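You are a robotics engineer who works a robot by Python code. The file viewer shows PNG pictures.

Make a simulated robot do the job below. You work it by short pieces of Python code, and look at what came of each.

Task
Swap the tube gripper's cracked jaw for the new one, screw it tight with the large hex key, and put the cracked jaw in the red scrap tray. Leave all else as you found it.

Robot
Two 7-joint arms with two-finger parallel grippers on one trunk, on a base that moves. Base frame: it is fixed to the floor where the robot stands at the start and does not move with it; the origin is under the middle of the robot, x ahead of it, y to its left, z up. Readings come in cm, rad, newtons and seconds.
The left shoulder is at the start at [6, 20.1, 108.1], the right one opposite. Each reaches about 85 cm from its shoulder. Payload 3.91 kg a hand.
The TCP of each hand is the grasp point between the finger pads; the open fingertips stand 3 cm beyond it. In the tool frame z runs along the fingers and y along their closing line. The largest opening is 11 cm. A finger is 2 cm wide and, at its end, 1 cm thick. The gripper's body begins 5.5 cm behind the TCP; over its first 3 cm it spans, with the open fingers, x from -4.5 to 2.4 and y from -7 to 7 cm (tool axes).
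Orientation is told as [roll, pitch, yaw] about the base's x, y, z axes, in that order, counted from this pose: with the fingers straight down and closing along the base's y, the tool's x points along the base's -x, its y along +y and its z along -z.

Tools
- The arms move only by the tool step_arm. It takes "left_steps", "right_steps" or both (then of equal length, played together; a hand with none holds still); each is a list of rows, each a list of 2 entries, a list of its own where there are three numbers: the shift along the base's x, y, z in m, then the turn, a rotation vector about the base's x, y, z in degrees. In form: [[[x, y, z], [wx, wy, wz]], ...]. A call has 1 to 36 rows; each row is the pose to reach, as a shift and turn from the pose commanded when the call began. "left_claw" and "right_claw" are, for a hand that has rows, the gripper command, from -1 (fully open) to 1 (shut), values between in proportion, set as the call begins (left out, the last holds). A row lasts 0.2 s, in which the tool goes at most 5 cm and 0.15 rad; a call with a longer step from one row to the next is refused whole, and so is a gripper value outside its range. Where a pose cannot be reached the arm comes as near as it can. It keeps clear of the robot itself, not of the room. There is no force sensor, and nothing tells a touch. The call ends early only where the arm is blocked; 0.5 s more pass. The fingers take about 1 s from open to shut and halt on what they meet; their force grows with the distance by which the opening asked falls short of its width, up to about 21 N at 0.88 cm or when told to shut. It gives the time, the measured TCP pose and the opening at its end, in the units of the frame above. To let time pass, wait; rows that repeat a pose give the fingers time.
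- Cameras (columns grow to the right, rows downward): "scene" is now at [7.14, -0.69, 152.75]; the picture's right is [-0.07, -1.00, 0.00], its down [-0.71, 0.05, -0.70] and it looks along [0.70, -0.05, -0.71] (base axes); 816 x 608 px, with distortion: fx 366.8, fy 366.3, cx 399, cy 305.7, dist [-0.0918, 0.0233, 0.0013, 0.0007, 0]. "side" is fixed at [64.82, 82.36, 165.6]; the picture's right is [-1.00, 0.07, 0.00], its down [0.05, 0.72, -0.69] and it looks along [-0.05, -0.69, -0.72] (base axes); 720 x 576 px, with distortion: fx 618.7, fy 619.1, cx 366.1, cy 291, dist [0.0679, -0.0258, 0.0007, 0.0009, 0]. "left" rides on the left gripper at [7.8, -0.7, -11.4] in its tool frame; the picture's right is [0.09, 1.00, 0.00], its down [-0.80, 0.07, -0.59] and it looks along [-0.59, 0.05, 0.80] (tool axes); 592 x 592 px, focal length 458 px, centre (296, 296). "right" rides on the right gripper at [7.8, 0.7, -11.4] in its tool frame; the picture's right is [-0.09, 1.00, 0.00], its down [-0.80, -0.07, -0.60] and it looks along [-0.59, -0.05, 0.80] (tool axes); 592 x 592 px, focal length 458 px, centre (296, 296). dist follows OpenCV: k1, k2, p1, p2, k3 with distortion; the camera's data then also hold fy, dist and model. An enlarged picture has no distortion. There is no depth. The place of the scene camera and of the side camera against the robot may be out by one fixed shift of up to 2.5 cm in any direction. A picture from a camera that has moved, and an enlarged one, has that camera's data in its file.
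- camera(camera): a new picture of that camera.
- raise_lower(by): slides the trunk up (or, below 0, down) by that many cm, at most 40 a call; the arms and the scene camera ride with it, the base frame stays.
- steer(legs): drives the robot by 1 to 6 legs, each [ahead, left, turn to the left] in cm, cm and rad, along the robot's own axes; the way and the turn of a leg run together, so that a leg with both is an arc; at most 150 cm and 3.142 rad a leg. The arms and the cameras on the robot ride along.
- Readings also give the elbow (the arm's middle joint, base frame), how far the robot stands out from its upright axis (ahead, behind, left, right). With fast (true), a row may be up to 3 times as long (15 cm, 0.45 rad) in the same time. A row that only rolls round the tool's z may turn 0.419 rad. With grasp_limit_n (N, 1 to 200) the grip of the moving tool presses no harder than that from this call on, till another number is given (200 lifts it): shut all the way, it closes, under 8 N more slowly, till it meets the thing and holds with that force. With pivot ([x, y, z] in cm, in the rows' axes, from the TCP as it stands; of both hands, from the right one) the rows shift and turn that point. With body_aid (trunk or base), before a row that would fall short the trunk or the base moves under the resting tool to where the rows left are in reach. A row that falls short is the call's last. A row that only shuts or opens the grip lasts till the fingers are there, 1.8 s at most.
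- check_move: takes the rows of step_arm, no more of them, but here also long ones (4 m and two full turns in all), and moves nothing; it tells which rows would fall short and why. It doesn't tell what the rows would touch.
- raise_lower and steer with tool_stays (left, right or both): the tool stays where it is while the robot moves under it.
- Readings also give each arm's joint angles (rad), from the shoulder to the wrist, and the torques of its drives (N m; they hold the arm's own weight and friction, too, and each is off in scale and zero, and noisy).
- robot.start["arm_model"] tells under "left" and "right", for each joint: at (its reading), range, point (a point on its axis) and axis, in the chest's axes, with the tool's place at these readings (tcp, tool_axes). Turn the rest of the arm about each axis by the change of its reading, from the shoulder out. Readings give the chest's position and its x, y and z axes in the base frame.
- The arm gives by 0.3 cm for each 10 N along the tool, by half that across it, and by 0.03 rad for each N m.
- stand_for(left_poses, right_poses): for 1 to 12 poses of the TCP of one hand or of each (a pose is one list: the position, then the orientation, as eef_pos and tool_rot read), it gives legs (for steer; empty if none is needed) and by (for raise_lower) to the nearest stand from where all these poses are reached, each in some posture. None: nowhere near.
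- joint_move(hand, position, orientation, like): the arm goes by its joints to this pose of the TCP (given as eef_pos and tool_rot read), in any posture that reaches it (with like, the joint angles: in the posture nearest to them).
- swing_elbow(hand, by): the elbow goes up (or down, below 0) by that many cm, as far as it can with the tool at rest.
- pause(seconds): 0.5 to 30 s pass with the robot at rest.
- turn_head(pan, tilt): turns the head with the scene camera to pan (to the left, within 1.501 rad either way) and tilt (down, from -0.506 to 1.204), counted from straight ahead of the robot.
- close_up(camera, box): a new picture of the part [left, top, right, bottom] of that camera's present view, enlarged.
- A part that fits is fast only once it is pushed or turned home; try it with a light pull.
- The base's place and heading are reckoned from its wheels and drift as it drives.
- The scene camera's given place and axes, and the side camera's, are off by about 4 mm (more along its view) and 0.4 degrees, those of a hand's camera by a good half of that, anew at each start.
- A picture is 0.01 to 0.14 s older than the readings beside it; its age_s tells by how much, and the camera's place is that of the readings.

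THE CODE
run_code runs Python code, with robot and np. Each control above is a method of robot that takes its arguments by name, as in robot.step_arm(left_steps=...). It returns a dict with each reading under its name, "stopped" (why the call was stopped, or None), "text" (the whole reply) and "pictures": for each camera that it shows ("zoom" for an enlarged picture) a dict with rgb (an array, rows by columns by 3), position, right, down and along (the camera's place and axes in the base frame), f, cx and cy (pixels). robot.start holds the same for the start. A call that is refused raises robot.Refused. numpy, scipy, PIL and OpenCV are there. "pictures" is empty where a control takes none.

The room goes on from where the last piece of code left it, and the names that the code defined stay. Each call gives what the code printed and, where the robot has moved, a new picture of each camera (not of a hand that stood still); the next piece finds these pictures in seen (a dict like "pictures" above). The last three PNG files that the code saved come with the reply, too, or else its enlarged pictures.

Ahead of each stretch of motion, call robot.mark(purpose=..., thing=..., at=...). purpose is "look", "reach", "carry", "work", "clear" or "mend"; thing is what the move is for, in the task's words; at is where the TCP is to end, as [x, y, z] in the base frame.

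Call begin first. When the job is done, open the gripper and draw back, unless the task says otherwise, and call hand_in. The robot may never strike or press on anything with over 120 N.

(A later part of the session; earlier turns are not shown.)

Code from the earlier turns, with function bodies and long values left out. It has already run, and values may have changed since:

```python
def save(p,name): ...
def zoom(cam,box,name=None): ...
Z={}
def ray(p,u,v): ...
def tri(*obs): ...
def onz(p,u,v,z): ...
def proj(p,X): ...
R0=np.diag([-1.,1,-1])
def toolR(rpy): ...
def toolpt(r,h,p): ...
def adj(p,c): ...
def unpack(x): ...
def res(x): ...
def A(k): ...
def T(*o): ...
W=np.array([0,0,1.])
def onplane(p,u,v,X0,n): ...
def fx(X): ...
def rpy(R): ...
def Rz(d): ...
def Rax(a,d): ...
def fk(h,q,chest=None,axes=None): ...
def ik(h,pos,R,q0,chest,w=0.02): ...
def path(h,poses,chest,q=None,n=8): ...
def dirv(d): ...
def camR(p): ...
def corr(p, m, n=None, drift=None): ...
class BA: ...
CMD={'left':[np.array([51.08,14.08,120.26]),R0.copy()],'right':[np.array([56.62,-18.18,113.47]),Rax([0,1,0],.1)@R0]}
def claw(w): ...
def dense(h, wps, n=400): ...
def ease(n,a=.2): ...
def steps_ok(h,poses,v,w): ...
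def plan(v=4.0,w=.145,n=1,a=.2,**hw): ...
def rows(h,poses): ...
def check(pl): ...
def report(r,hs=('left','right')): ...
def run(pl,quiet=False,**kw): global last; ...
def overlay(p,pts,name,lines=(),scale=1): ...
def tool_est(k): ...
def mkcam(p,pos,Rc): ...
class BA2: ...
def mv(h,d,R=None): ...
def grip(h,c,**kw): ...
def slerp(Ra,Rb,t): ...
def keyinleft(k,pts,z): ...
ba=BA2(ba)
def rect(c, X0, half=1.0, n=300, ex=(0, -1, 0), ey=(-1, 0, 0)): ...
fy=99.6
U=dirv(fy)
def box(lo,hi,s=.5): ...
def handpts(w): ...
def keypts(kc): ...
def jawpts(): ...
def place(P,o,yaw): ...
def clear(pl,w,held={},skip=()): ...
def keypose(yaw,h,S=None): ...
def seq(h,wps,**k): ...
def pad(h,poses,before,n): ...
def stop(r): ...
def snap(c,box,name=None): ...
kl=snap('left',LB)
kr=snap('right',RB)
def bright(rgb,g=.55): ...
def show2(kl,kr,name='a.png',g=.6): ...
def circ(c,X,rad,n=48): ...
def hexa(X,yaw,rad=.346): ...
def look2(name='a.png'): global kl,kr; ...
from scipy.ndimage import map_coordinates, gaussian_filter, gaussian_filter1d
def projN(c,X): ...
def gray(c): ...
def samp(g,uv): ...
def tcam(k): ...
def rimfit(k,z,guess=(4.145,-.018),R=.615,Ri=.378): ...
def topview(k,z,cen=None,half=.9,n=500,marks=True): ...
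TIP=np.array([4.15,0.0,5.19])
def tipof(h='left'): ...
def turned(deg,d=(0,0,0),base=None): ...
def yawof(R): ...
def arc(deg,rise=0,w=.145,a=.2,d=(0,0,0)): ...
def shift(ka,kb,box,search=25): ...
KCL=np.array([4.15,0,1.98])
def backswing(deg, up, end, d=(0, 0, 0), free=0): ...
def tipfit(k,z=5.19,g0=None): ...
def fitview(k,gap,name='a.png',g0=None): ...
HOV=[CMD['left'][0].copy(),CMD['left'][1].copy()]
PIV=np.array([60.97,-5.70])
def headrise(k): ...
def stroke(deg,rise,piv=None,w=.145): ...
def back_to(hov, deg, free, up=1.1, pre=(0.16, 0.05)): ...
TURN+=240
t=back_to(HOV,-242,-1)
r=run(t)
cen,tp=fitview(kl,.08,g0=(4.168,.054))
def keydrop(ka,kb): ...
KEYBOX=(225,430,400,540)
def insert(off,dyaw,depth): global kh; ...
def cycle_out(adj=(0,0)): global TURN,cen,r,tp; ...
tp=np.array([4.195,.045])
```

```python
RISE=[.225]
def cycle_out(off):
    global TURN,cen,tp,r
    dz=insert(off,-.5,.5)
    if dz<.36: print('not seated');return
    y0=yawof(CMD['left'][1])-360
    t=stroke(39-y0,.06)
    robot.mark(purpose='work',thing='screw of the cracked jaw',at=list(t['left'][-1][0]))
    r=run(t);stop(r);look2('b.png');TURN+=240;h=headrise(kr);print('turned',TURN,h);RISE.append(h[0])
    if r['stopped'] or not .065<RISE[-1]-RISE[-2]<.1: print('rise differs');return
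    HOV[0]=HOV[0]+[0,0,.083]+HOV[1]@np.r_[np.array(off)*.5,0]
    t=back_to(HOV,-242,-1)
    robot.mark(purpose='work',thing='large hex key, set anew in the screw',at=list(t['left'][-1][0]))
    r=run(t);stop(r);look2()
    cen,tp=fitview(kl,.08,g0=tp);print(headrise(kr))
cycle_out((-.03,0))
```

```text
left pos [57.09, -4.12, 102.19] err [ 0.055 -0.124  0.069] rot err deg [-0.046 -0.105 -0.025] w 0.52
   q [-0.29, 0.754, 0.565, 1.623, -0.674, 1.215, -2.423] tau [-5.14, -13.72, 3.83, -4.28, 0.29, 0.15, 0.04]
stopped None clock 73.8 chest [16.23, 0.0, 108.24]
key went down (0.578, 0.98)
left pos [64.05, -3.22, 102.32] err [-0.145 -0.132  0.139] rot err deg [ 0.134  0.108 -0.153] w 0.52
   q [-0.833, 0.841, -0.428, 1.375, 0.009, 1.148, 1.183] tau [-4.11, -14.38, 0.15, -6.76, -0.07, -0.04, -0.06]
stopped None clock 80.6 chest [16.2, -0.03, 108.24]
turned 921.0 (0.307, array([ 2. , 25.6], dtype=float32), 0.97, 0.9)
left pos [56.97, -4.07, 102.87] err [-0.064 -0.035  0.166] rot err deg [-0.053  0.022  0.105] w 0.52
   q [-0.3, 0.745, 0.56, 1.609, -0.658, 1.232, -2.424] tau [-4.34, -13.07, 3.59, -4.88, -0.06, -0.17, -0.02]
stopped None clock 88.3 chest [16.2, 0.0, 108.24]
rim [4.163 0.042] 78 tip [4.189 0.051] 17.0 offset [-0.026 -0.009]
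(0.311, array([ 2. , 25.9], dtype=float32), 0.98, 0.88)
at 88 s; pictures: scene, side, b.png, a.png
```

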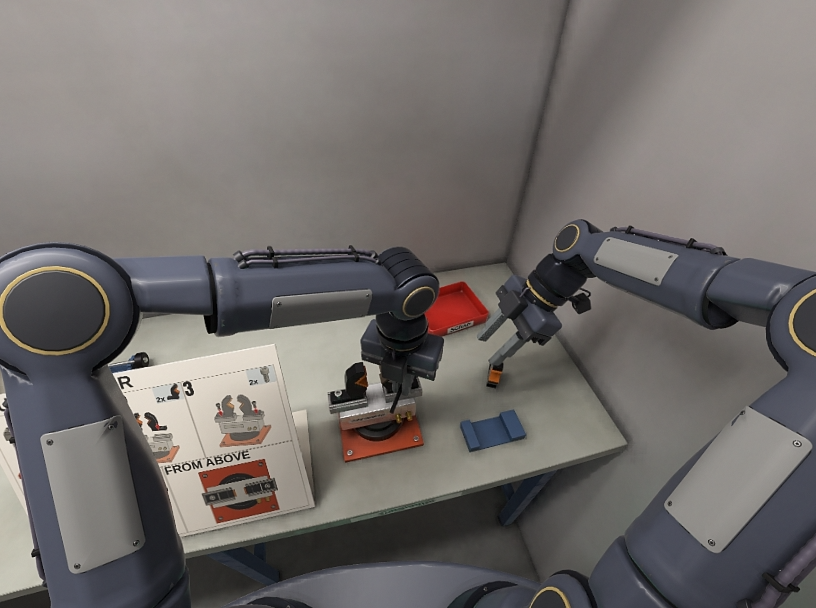

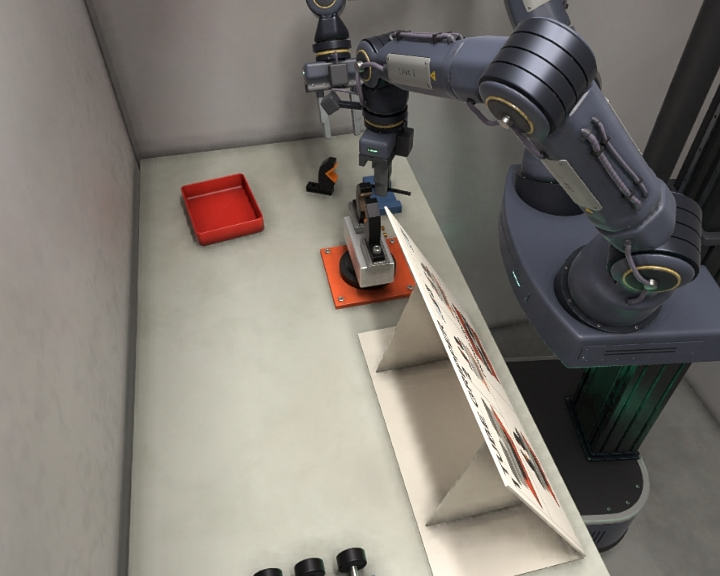

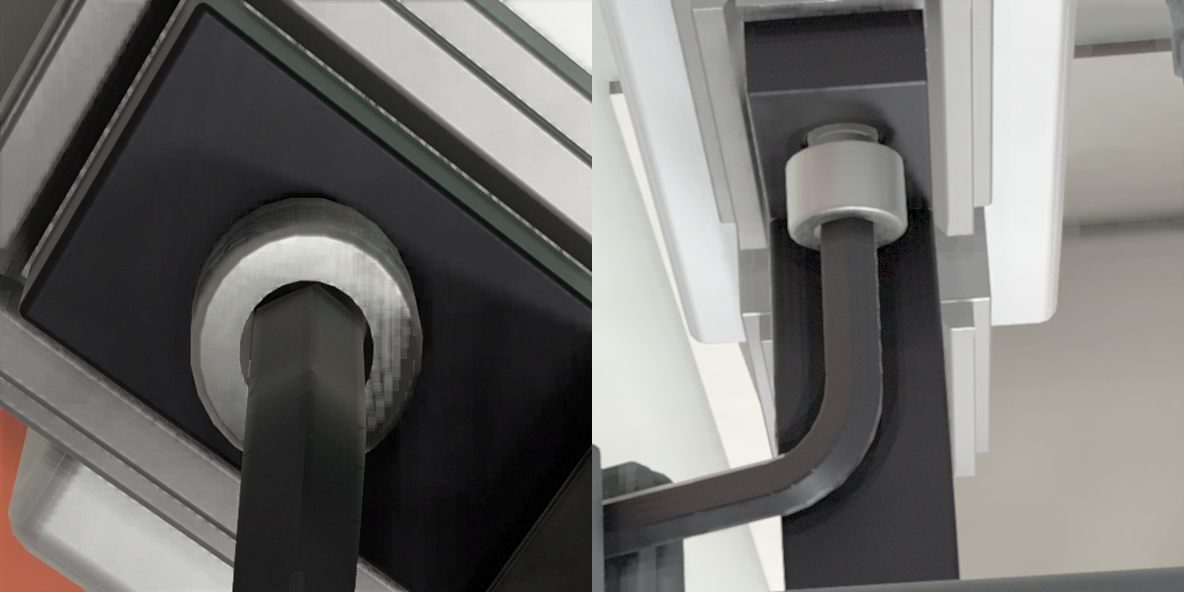

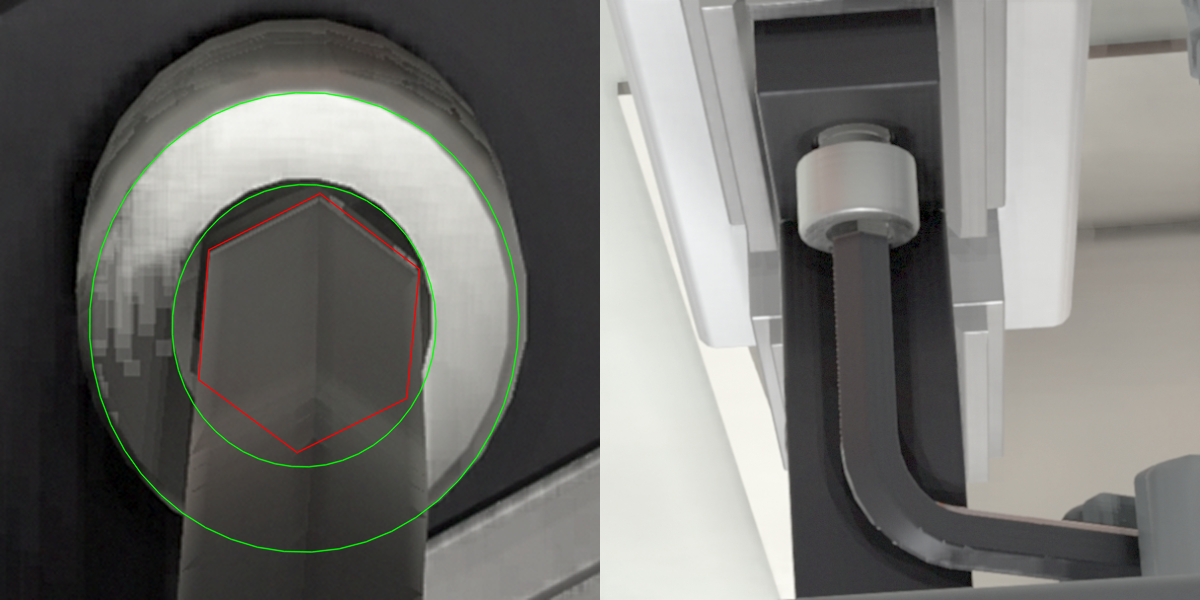

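```python
cycle_out((-.025,-.018))
```

```text
left pos [57.03, -4.06, 102.36] err [-0.002 -0.084  0.156] rot err deg [ 0.105 -0.046  0.032] w 0.52
   q [-0.297, 0.752, 0.557, 1.618, -0.667, 1.218, -2.429] tau [-4.14, -13.61, 3.78, -4.32, 0.06, 0.03, 0.0]
stopped None clock 89.4 chest [16.2, 0.0, 108.24]
key went down (0.601, 0.99)
left pos [64.05, -3.19, 102.4] err [-0.145 -0.102  0.136] rot err deg [-0.125 -0.028  0.018] w 0.52
   q [-0.836, 0.834, -0.433, 1.381, 0.014, 1.145, 1.182] tau [-4.87, -12.83, 0.33, -5.69, 0.12, 0.34, -0.02]
stopped None clock 96.1 chest [16.18, 0.1, 108.01]
turned 1161.0 (0.39, array([ 2.8, 32.5], dtype=float32), 0.97, 0.9)
left pos [56.93, -4.07, 102.89] err [-0.096 -0.048  0.103] rot err deg [-0.12  -0.136  0.048] w 0.52
   q [-0.318, 0.735, 0.532, 1.611, -0.639, 1.223, -2.436] tau [-4.92, -13.1, 3.55, -5.05, -0.02, -0.09, 0.02]
stopped None clock 103.6 chest [16.18, 0.12, 108.05]
rim [4.205 0.018] 78 tip [ 4.249 -0.009] 16.8 offset [-0.044  0.027]
(0.393, array([ 2.6, 32.7], dtype=float32), 0.98, 0.88)
at 104 s; pictures: scene, side, b.png, a.png
```

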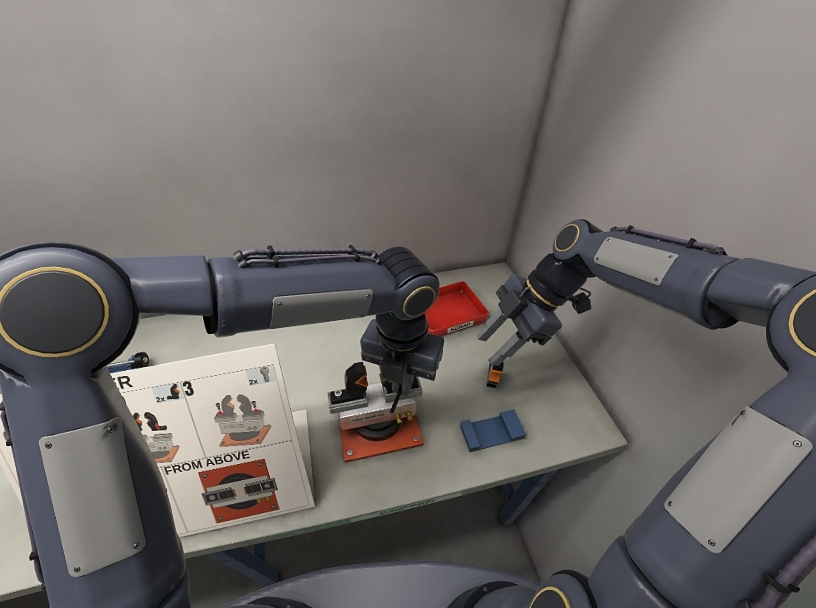

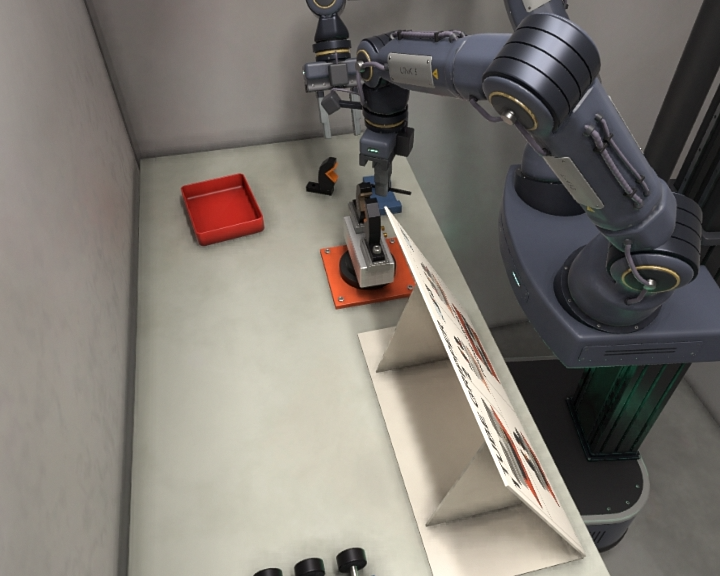

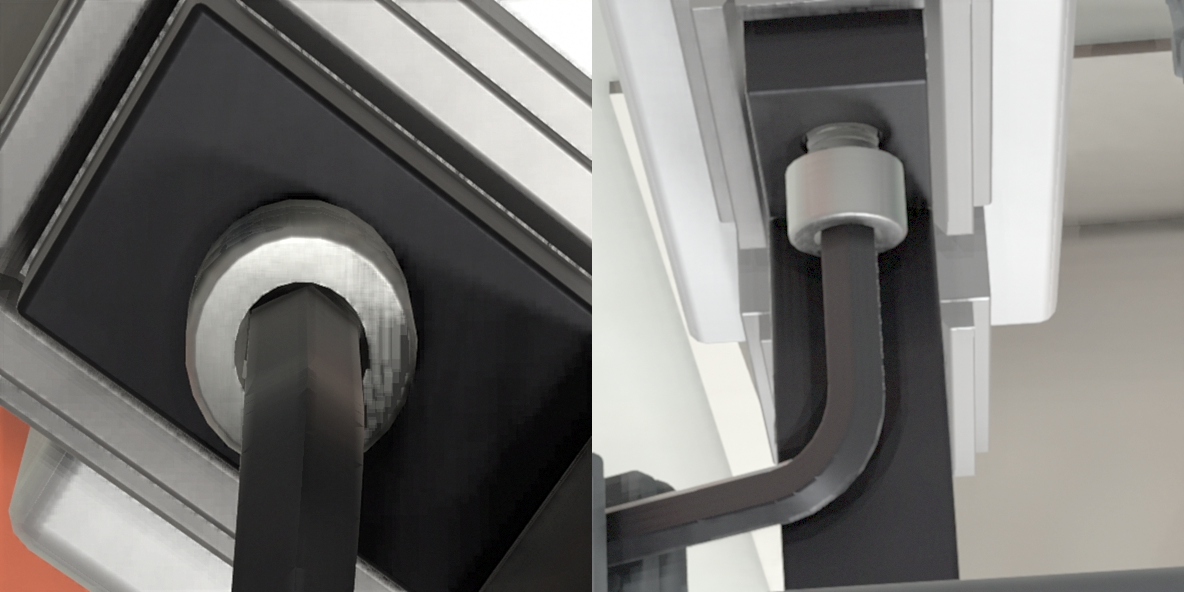

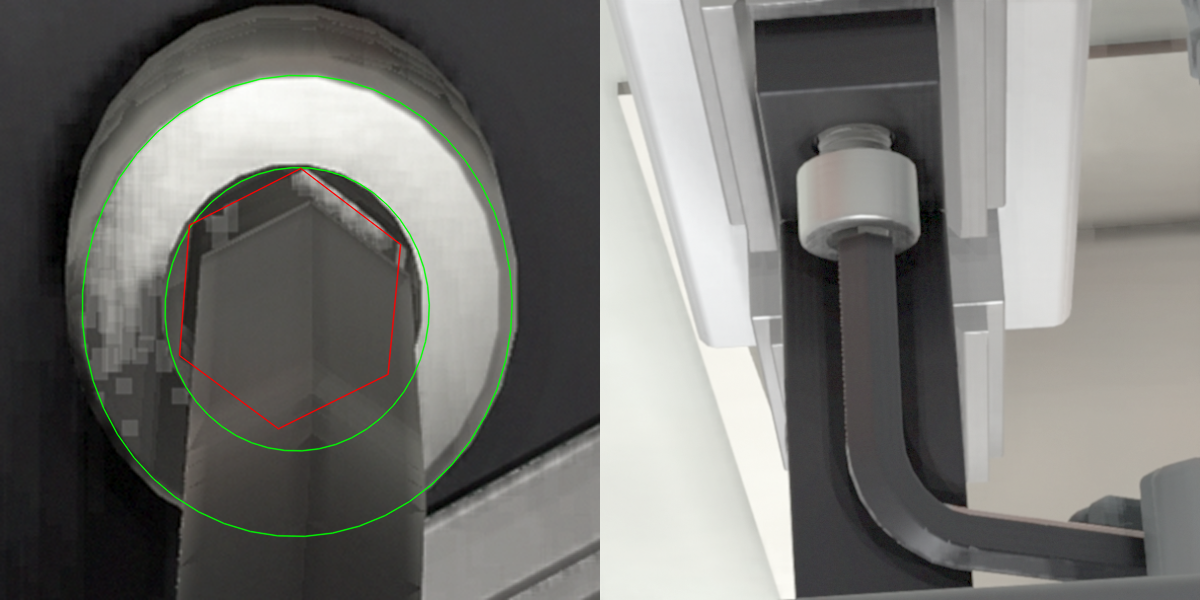

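```python
KREF='l'+str(max(int(x[1:]) for x in Z if x[0]=='l'))
def tipfit(k,z=5.19,g0=None):
    # follow the key's lower end by its own picture
    s,v=shift(KREF,k,(262,305,345,372),14)
    c=tcam(k);X=onplane(c,306+s[0],271+s[1],np.array([0,0,z]),W)
    return X[:2]-[.346,0],v
print(tipfit(KREF))
def tipfit(k,z=5.19,g0=None):
    c=tcam(k);g=gaussian_filter(bright(c['rgb'],.6).astype(float).mean(2),.8)
    P=[];N=[]
    for sg in(-1,1):
        a=np.array([.346,0,0]);b=np.array([.173,sg*.3,0]);P+=list(a+np.linspace(.1,.9,14)[:,None]*(b-a));N+=[[.866,sg*.5,0]]*14
    P+=list(np.array([.173,-.3,0])+np.linspace(0,.9,20)[:,None]*[0,0,-1]);N+=[[0,-1,0]]*20
    P+=list(np.array([.346,0,0])+np.linspace(.1,.9,14)[:,None]*[0,0,-1]);N+=[[0,-1,0]]*14
    P=np.array(P);N=np.array(N)
    def score(x,y):
        Q=P+[x,y,z];return np.minimum(np.abs(samp(g,projN(c,Q+.008*N))-samp(g,projN(c,Q-.008*N))),8).mean()
    S=[(score(4.175+i*.005,.035+j*.005),4.175+i*.005,.035+j*.005) for i in range(-8,9) for j in range(-14,15)]
    s,x,y=max(S);return np.array([x,y]),round(s,1)
print(tipfit(KREF))
def cycle_out(off,dyaw=-.5,depth=.5):
    global TURN,cen,tp,r
    dz=insert(off,dyaw,depth)
    if dz<.36: print('not seated');return
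    y0=yawof(CMD['left'][1])-360
    t=stroke(39-y0,.08)
    robot.mark(purpose='work',thing='screw of the cracked jaw',at=list(t['left'][-1][0]))
    r=run(t);stop(r);look2('b.png');TURN+=240;h=headrise(kr);print('turned',TURN,h);RISE.append(h[0])
    if r['stopped'] or not .07<RISE[-1]-RISE[-2]<.1: print('rise differs');return
    HOV[0]=HOV[0]+[0,0,.083]+HOV[1]@np.r_[np.array(off)*.5,0]
    t=back_to(HOV,-242,-1)
    robot.mark(purpose='work',thing='large hex key, set anew in the screw',at=list(t['left'][-1][0]))
    r=run(t);stop(r);look2()
    cen,tp=fitview(kl,.08,g0=tp);print(headrise(kr))
cycle_out((.035,-.022),1.2,.47)
```

```text
(array([4.163, 0.034]), 1.0)
(array([4.175, 0.02 ]), np.float64(7.0))
left pos [57.06, -4.19, 102.38] err [ 0.026 -0.094  0.063] rot err deg [ 0.17   0.117 -0.121] w 0.52
   q [-0.323, 0.744, 0.525, 1.611, -0.642, 1.215, -2.416] tau [-5.36, -13.09, 3.89, -5.59, 0.02, -0.2, -0.01]
stopped None clock 104.7 chest [16.18, 0.13, 108.05]
key went down (0.477, 0.98)
left pos [64.08, -3.11, 102.5] err [-0.115 -0.022  0.103] rot err deg [-0.117  0.053  0.018] w 0.52
   q [-0.833, 0.833, -0.429, 1.379, 0.012, 1.148, 1.18] tau [-4.89, -13.09, -0.09, -5.87, -0.02, 0.19, -0.02]
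stopped None clock 111.3 chest [16.17, 0.1, 108.05]
turned 1401.0 (0.474, array([ 2.8, 39.5], dtype=float32), 0.97, 0.91)
left pos [56.9, -4.13, 102.94] err [-0.146 -0.111  0.07 ] rot err deg [-0.053  0.022  0.22 ] w 0.52
   q [-0.316, 0.737, 0.538, 1.607, -0.641, 1.227, -2.435] tau [-4.79, -13.22, 3.51, -4.95, -0.04, -0.11, 0.02]
stopped None clock 118.8 chest [16.18, 0.12, 108.05]
rim [ 4.193 -0.006] 77 tip [4.19 0.02] 6.5 offset [ 0.003 -0.026]
(0.476, array([ 2.9, 39.7], dtype=float32), 0.98, 0.87)
at 119 s; pictures: scene, side, b.png, a.png
```

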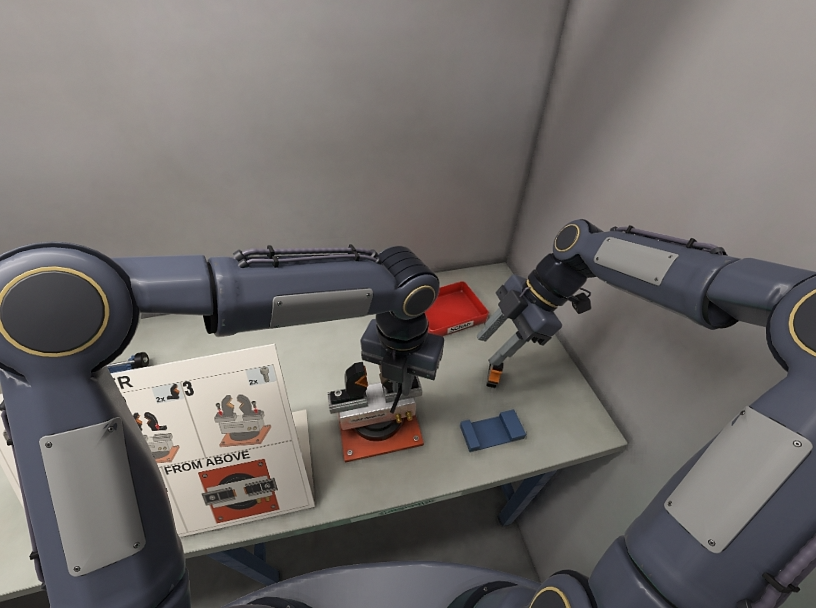

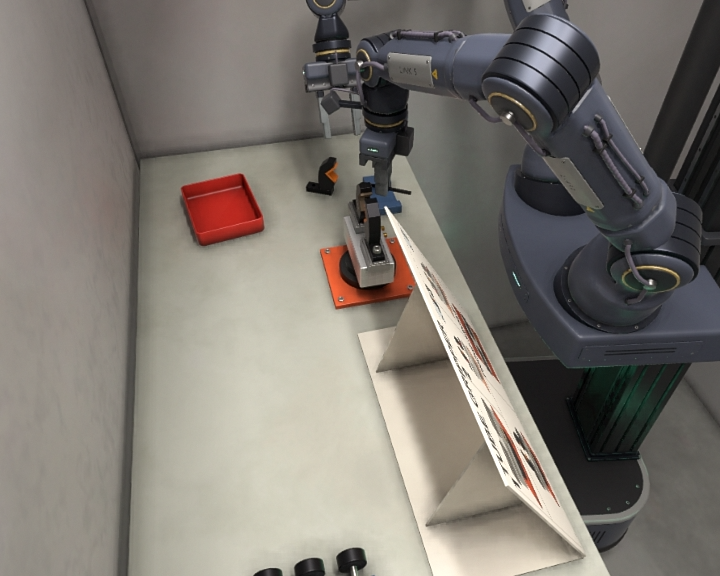

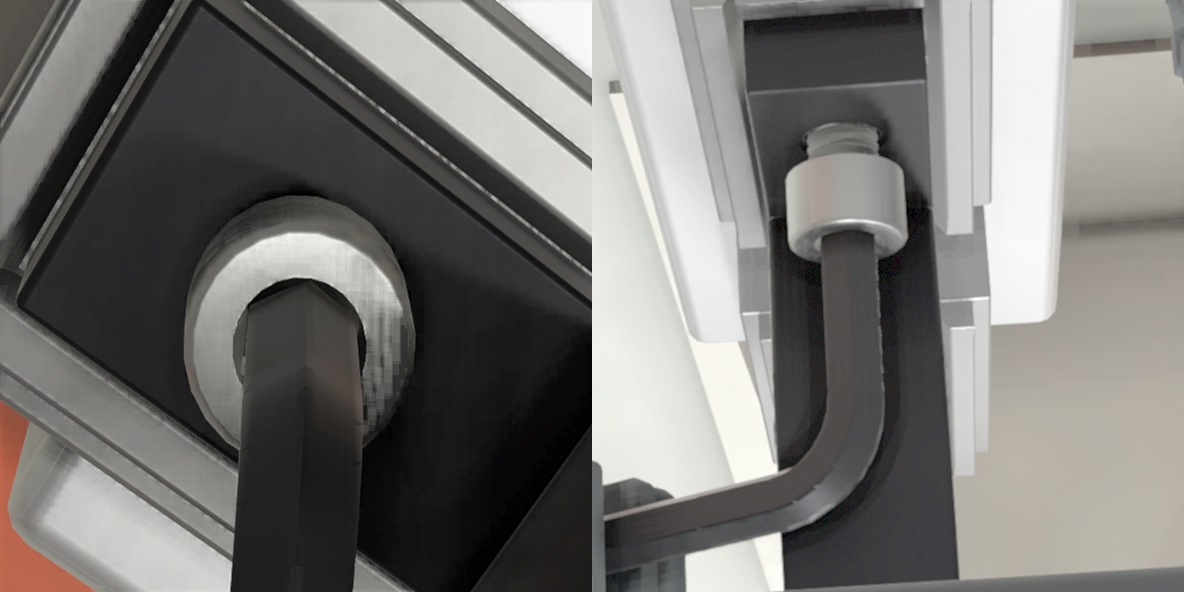

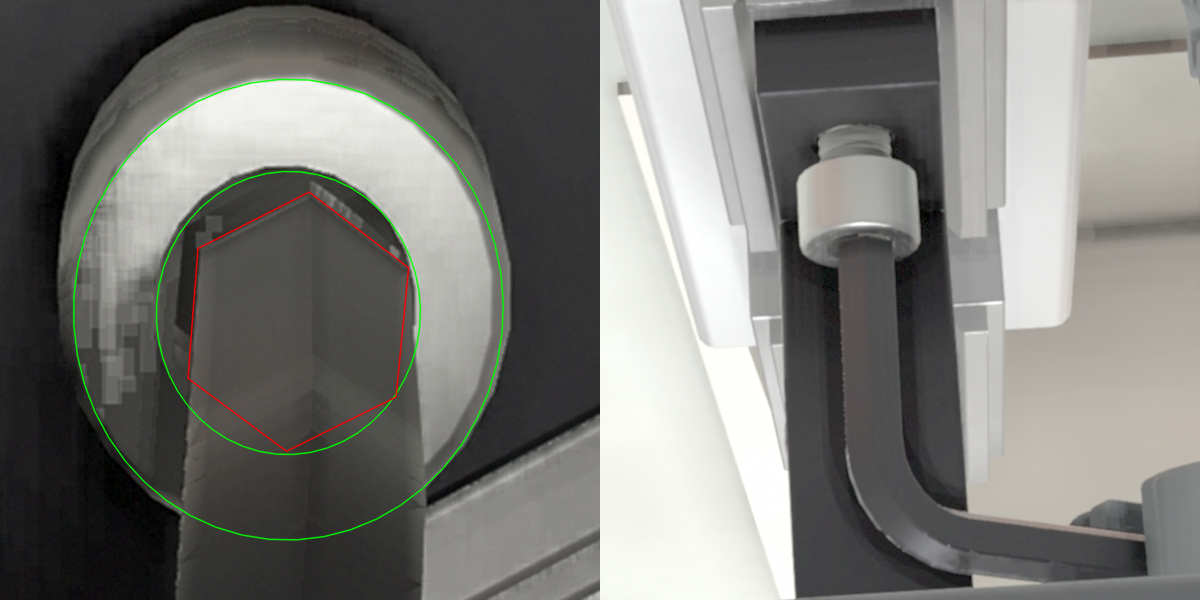

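```python
cycle_out((.025,-.04),0,.47)
```

```text
left pos [56.92, -4.05, 102.47] err [-0.165 -0.058  0.07 ] rot err deg [-0.158  0.067  0.162] w 0.52
   q [-0.311, 0.742, 0.536, 1.613, -0.644, 1.215, -2.435] tau [-4.86, -12.87, 3.01, -5.38, -0.19, 0.18, 0.07]
stopped None clock 120.0 chest [16.17, 0.11, 108.05]
key went down (0.425, 0.97)
left pos [64.12, -3.1, 102.59] err [-0.075 -0.012  0.11 ] rot err deg [0.194 0.306 0.305] w 0.52
   q [-0.843, 0.843, -0.45, 1.368, 0.028, 1.161, 1.175] tau [-5.05, -13.89, -0.29, -6.7, 0.06, -0.07, 0.0]
stopped None clock 126.8 chest [16.09, 0.11, 107.95]
turned 1641.0 (0.488, array([-0.2, 40.7], dtype=float32), 0.97, 0.91)
rise differs
at 127 s; pictures: scene, left, side, a.png, b.png
```

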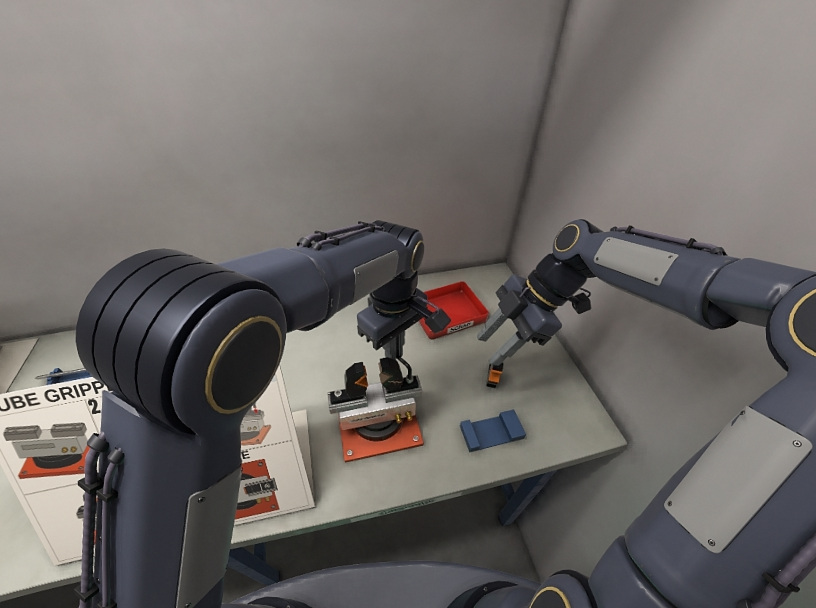

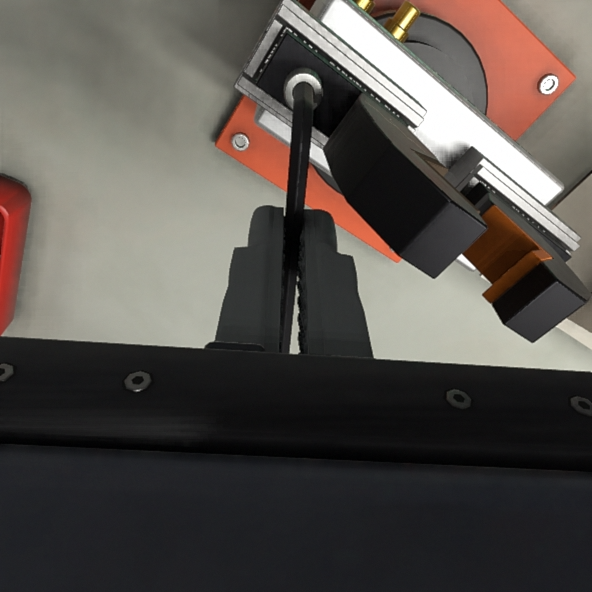

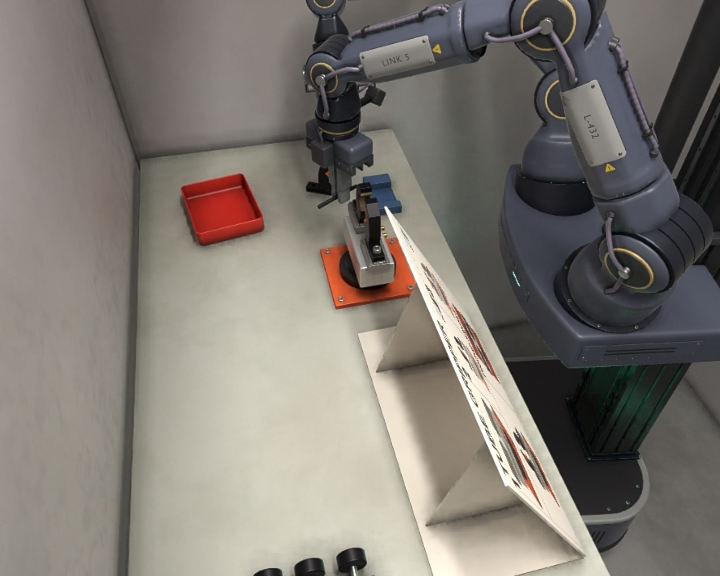

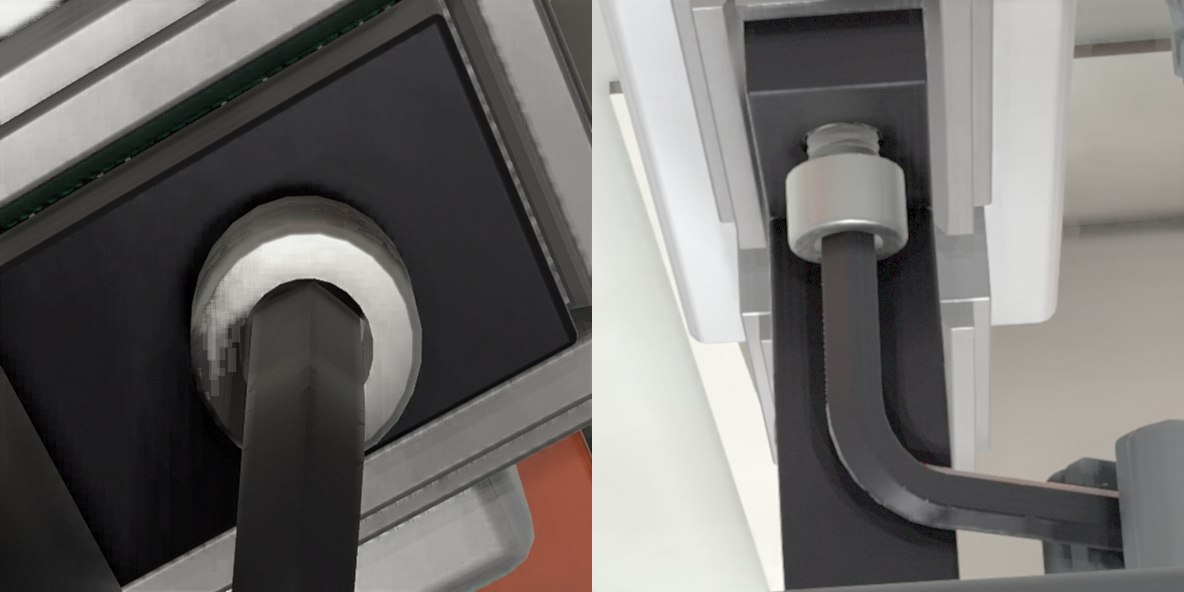

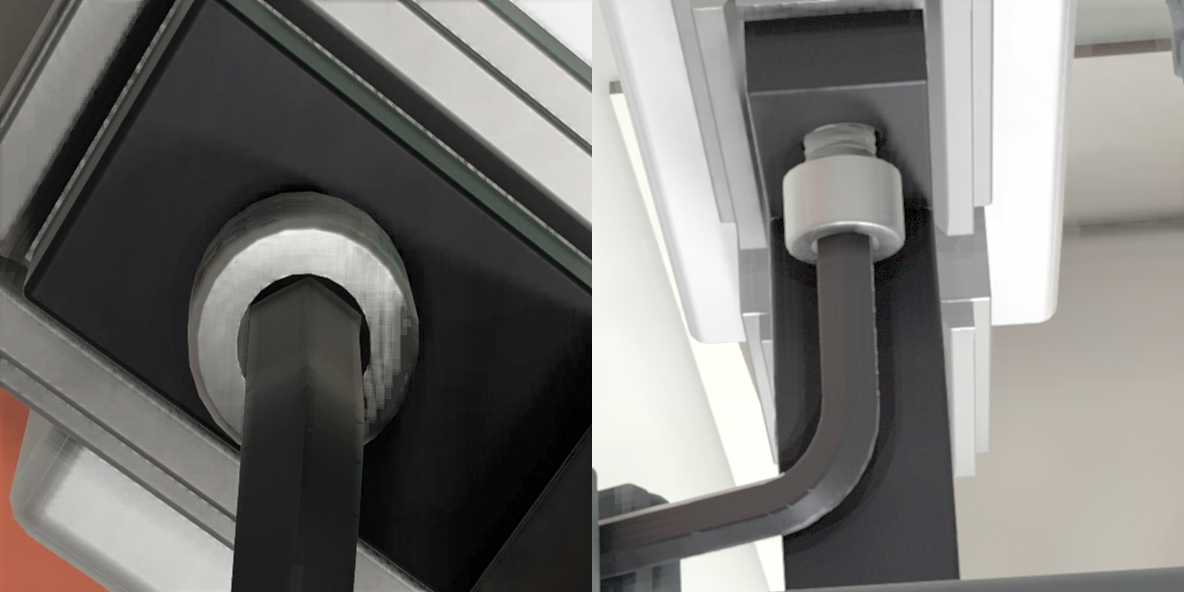

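```python
END_OUT=[CMD['left'][0].copy(),CMD['left'][1].copy()]
robot.mark(purpose='clear',thing='large hex key',at=list(CMD['left'][0]+[0,0,1.6]))
r=run({'left':[turned(-1,[0,0,.15]),turned(-1.5,[0,0,.4]),turned(-1.5,[0,0,.8]),turned(-1.5,[0,0,1.6])]});stop(r);look2();print(headrise(kr))
KL39=kl
```

```text
left pos [64.21, -3.17, 104.18] err [-0.052  0.004  0.1  ] rot err deg [0.374 0.36  0.086] w 0.52
   q [-0.845, 0.827, -0.445, 1.339, 0.017, 1.208, 1.152] tau [-4.64, -13.87, 0.02, -6.76, 0.02, 0.07, -0.02]
stopped None clock 127.9 chest [16.09, 0.11, 107.95]
(0.473, array([ 4.2, 39.4], dtype=float32), 0.97, 0.86)
at 128 s; pictures: scene, left, side, a.png
```

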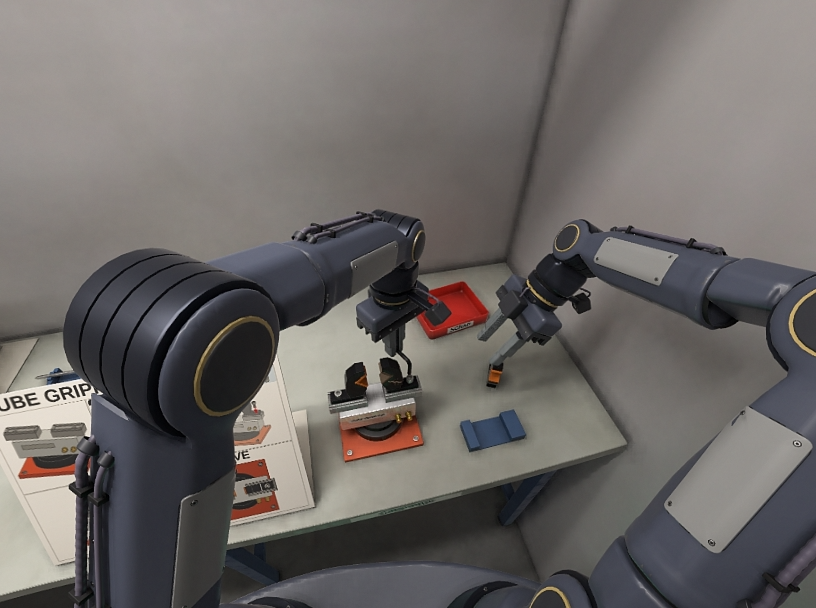

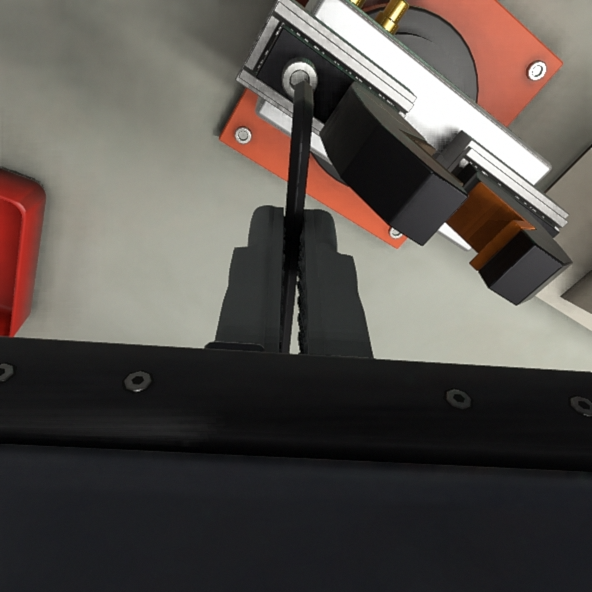

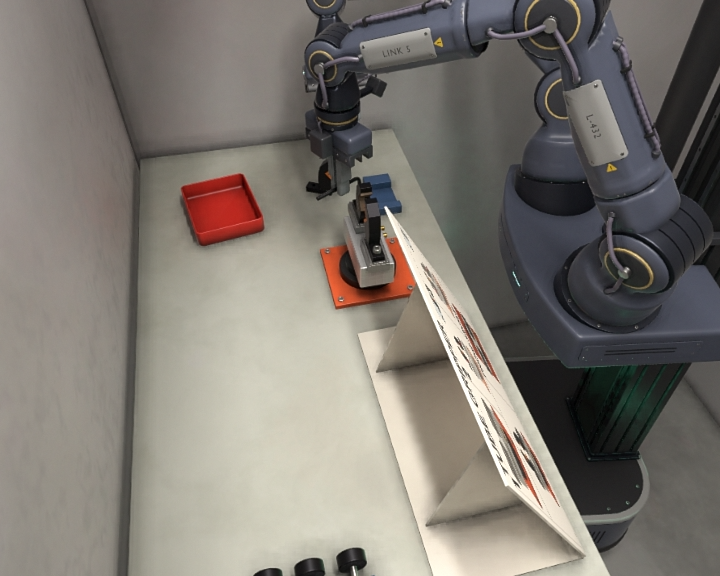

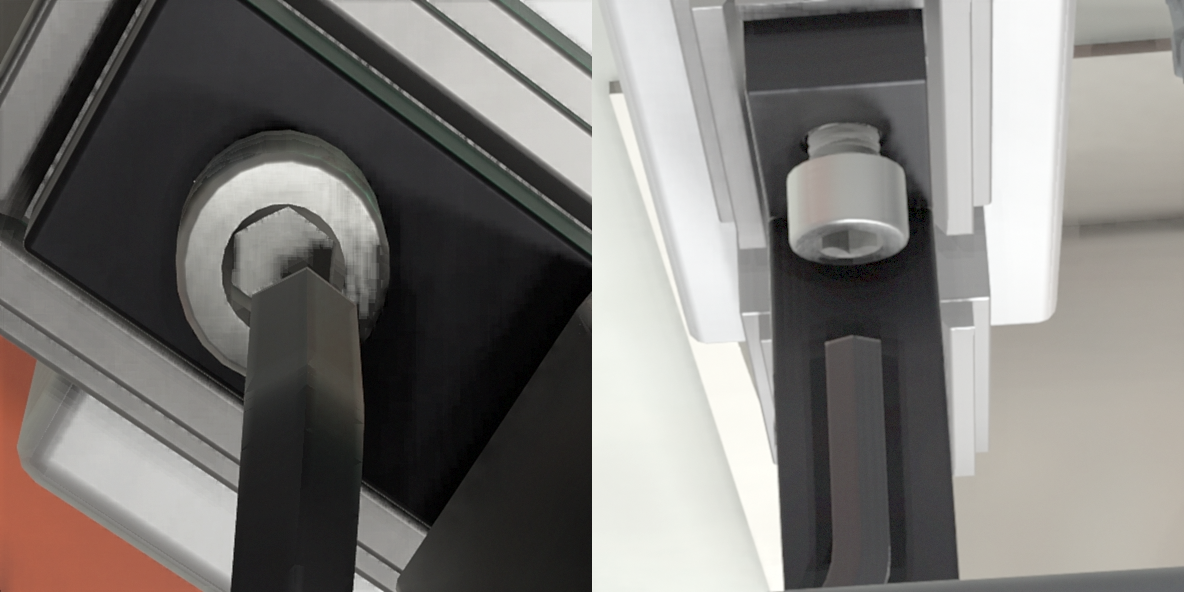

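```python
def ok(pl):
    t=robot.check_move(**{h+'_steps':rows(h,ps[:36]) for h,ps in pl.items()})['text'];print(t);return t.startswith('every row')
SC=np.array([60.85,-5.79,97.05]);J0=np.array([SC[0],SC[1],95.05]);Rj=Rz(fy)@R0
LW=(np.array([50.,11.5,119.5]),Rz(10)@R0)
sl=seq('left',[mv('left',[0,0,6.5]),(np.array([58.,1,116.5]),Rz(26)@R0),LW],v=3.2)
GJ=J0+2.9*U+[0,0,7.2];EO=np.array([.1,.07,-.1])
sr=seq('right',[(GJ+EO-8*U+[0,0,3.3],slerp(CMD['right'][1],Rj,.7)),(GJ+EO+[0,0,2.5],Rj)],v=3)
n=max(len(sl),len(sr)+7);pl={'left':pad('left',sl,0,n),'right':pad('right',sr,7,n)};print(n,len(sl),len(sr))
clear(pl,{'left':.5,'right':4.5},{'left':keypts(KCL)})
if ok(pl):
    robot.mark(purpose='reach',thing='cracked jaw',at=list(sr[-1][0]))
    r=run(pl);stop(r)
    kj0=snap('right',[196,60,396,260],'a.png');ks=snap('scene',[345,330,445,430],'b.png')
```

```text
15 13 8
left-jawR [1.1, 1.7, 3.1, 4.4, 5.5, 7.3, 9.1, 10.9, 13.0, 14.8, 16.8, 18.3, 19.0, 19.0, 19.0]
right-jawR [12.9, 12.9, 12.9, 12.9, 12.9, 12.9, 12.9, 12.0, 10.3, 8.7, 6.9, 4.6, 2.2, 1.2, 1.2]
right-jawL [20.6, 20.6, 20.6, 20.6, 20.6, 20.6, 20.6, 19.5, 17.2, 14.7, 12.3, 9.8, 7.3, 4.9, 3.8]
every row is in reach
left pos [49.76, 11.42, 119.58] err [-0.24 -0.08  0.08] rot err deg [0.046 0.066 0.084] w 0.52
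   q [-0.984, 0.105, -0.408, 1.688, -0.253, 1.552, 0.778] tau [-2.27, -2.81, 1.62, -6.61, 0.04, -0.03, 0.0]
right pos [60.33, -2.94, 104.73] err [-0.136 -0.079  0.08 ] rot err deg [ 0.057  0.009 -0.135] w 4.49
   q [-0.312, 0.597, 0.293, 1.604, -0.489, 1.204, -0.93] tau [-4.34, -12.61, 2.47, -5.11, 0.13, 0.01, -0.13]
stopped None clock 132.1 chest [16.17, 0.21, 108.13]
at 132 s; pictures: scene, right, left, side, a.png, b.png
```

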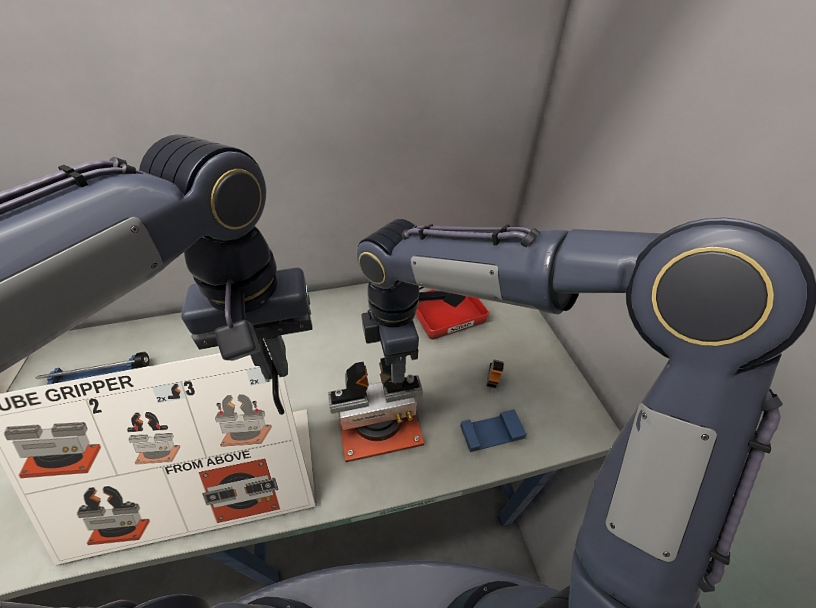

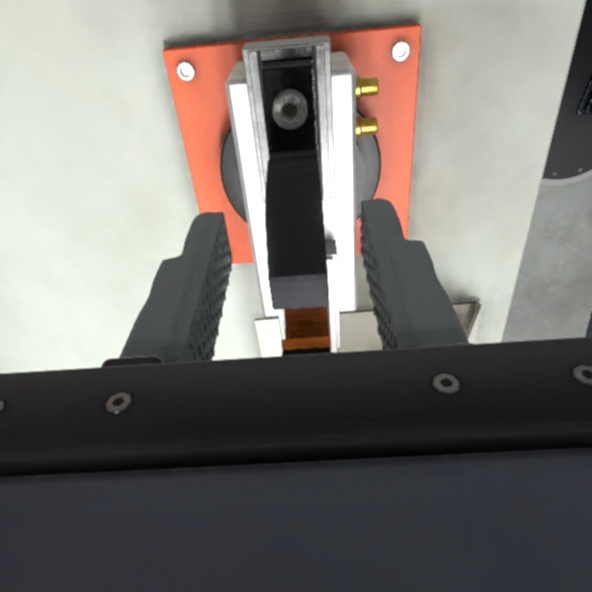

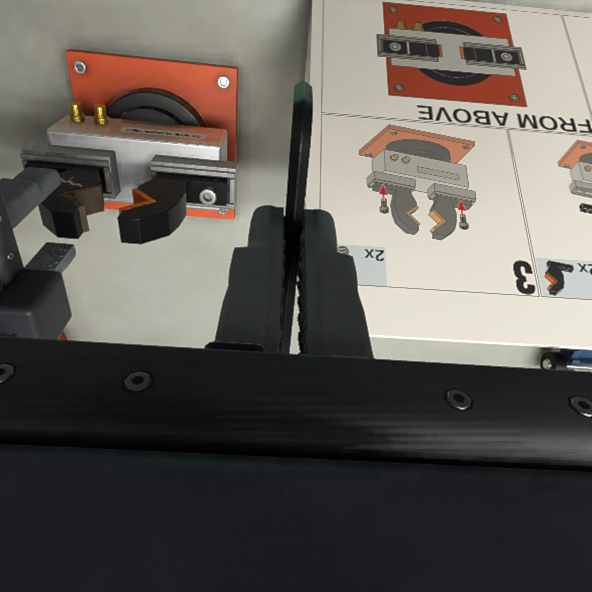

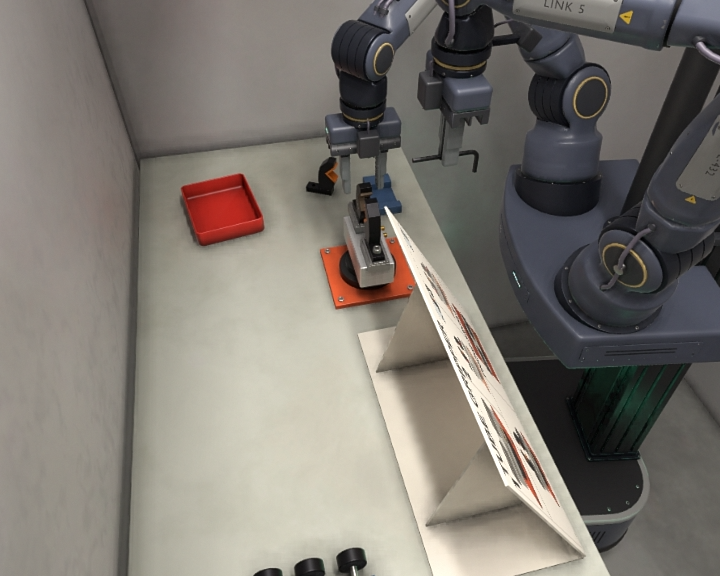

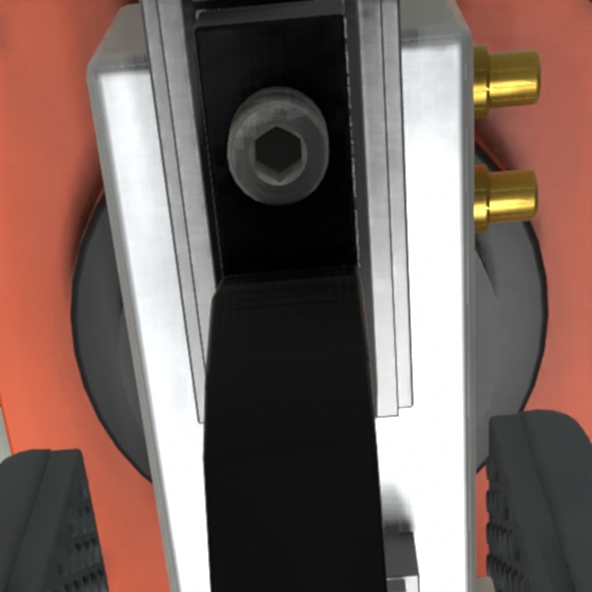

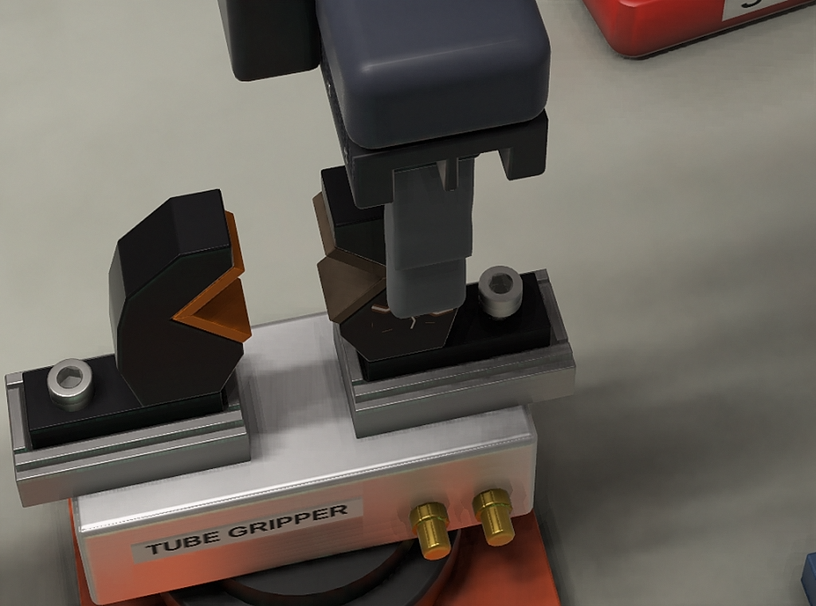

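```python
def tz(k,a,z): return onplane(tcam(k),*a,np.array([0,0,z]),W)
zt=104.75
print('screw',tz(kj0,(278,154),zt-97.53))
for a in [(196,28),(343,14),(219,270),(356,262)]: print('foot',tz(kj0,a,zt-96.25))
for a in [(205,455),(376,447),(210,590),(385,585)]: print('back',tz(kj0,a,zt-102.05))
c=mkcam(seen['right'],*ba.mount('right'))
for a in [(270.5,278),(326.5,274),(273,309),(328,306)]: print('top',onplane(c,*a,np.array([0,0,zt-103.35]),W))
```

```text
screw [2.862 0.066 7.22 ]
foot [ 4.218 -0.912  8.5  ]
foot [4.219 1.039 8.5  ]
foot [ 0.98  -0.995  8.5  ]
foot [0.925 1.014 8.5  ]
back [ 0.862 -0.9    2.7  ]
back [0.795 1.027 2.7  ]
back [-0.919 -1.064  2.7  ]
back [-1.029  1.043  2.7  ]
top [-0.857 -0.87   1.4  ]
top [-0.856  0.997  1.4  ]
top [-2.169 -0.939  1.4  ]
top [-2.201  0.987  1.4  ]
at 132 s; pictures: none, as the robot has not moved
```

```python
t=mv('right',Rj@[0,.05,0]+[0,0,-2.5])
robot.mark(purpose='reach',thing='cracked jaw',at=list(t[0]))
r=run(plan(v=1.3,right=[t]),quiet=True)
r=grip('right',1);stop(r)
JSEAT=[CMD['right'][0].copy(),CMD['right'][1].copy()];rseat=r
JB=[206,30,386,210]
kj1=snap('right',JB,'a.png');kjs1=snap('scene',[365,350,435,420],'b.png');kjl1=snap('left',[10,130,130,250],'c.png');JFULL1=robot.camera(camera='right')['pictures']['right']
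```

```text
right pos [60.38, -2.87, 102.18] err [-0.037 -0.001  0.03 ] rot err deg [ 0.038  0.122 -0.134] w 1.98
   q [-0.305, 0.63, 0.279, 1.641, -0.51, 1.138, -0.913] tau [-4.77, -13.14, 2.57, -5.03, 0.16, -0.16, -0.05]
stopped None clock 134.0 chest [16.18, 0.2, 108.13]
at 134 s; pictures: scene, right, side, a.png, b.png, c.png
```

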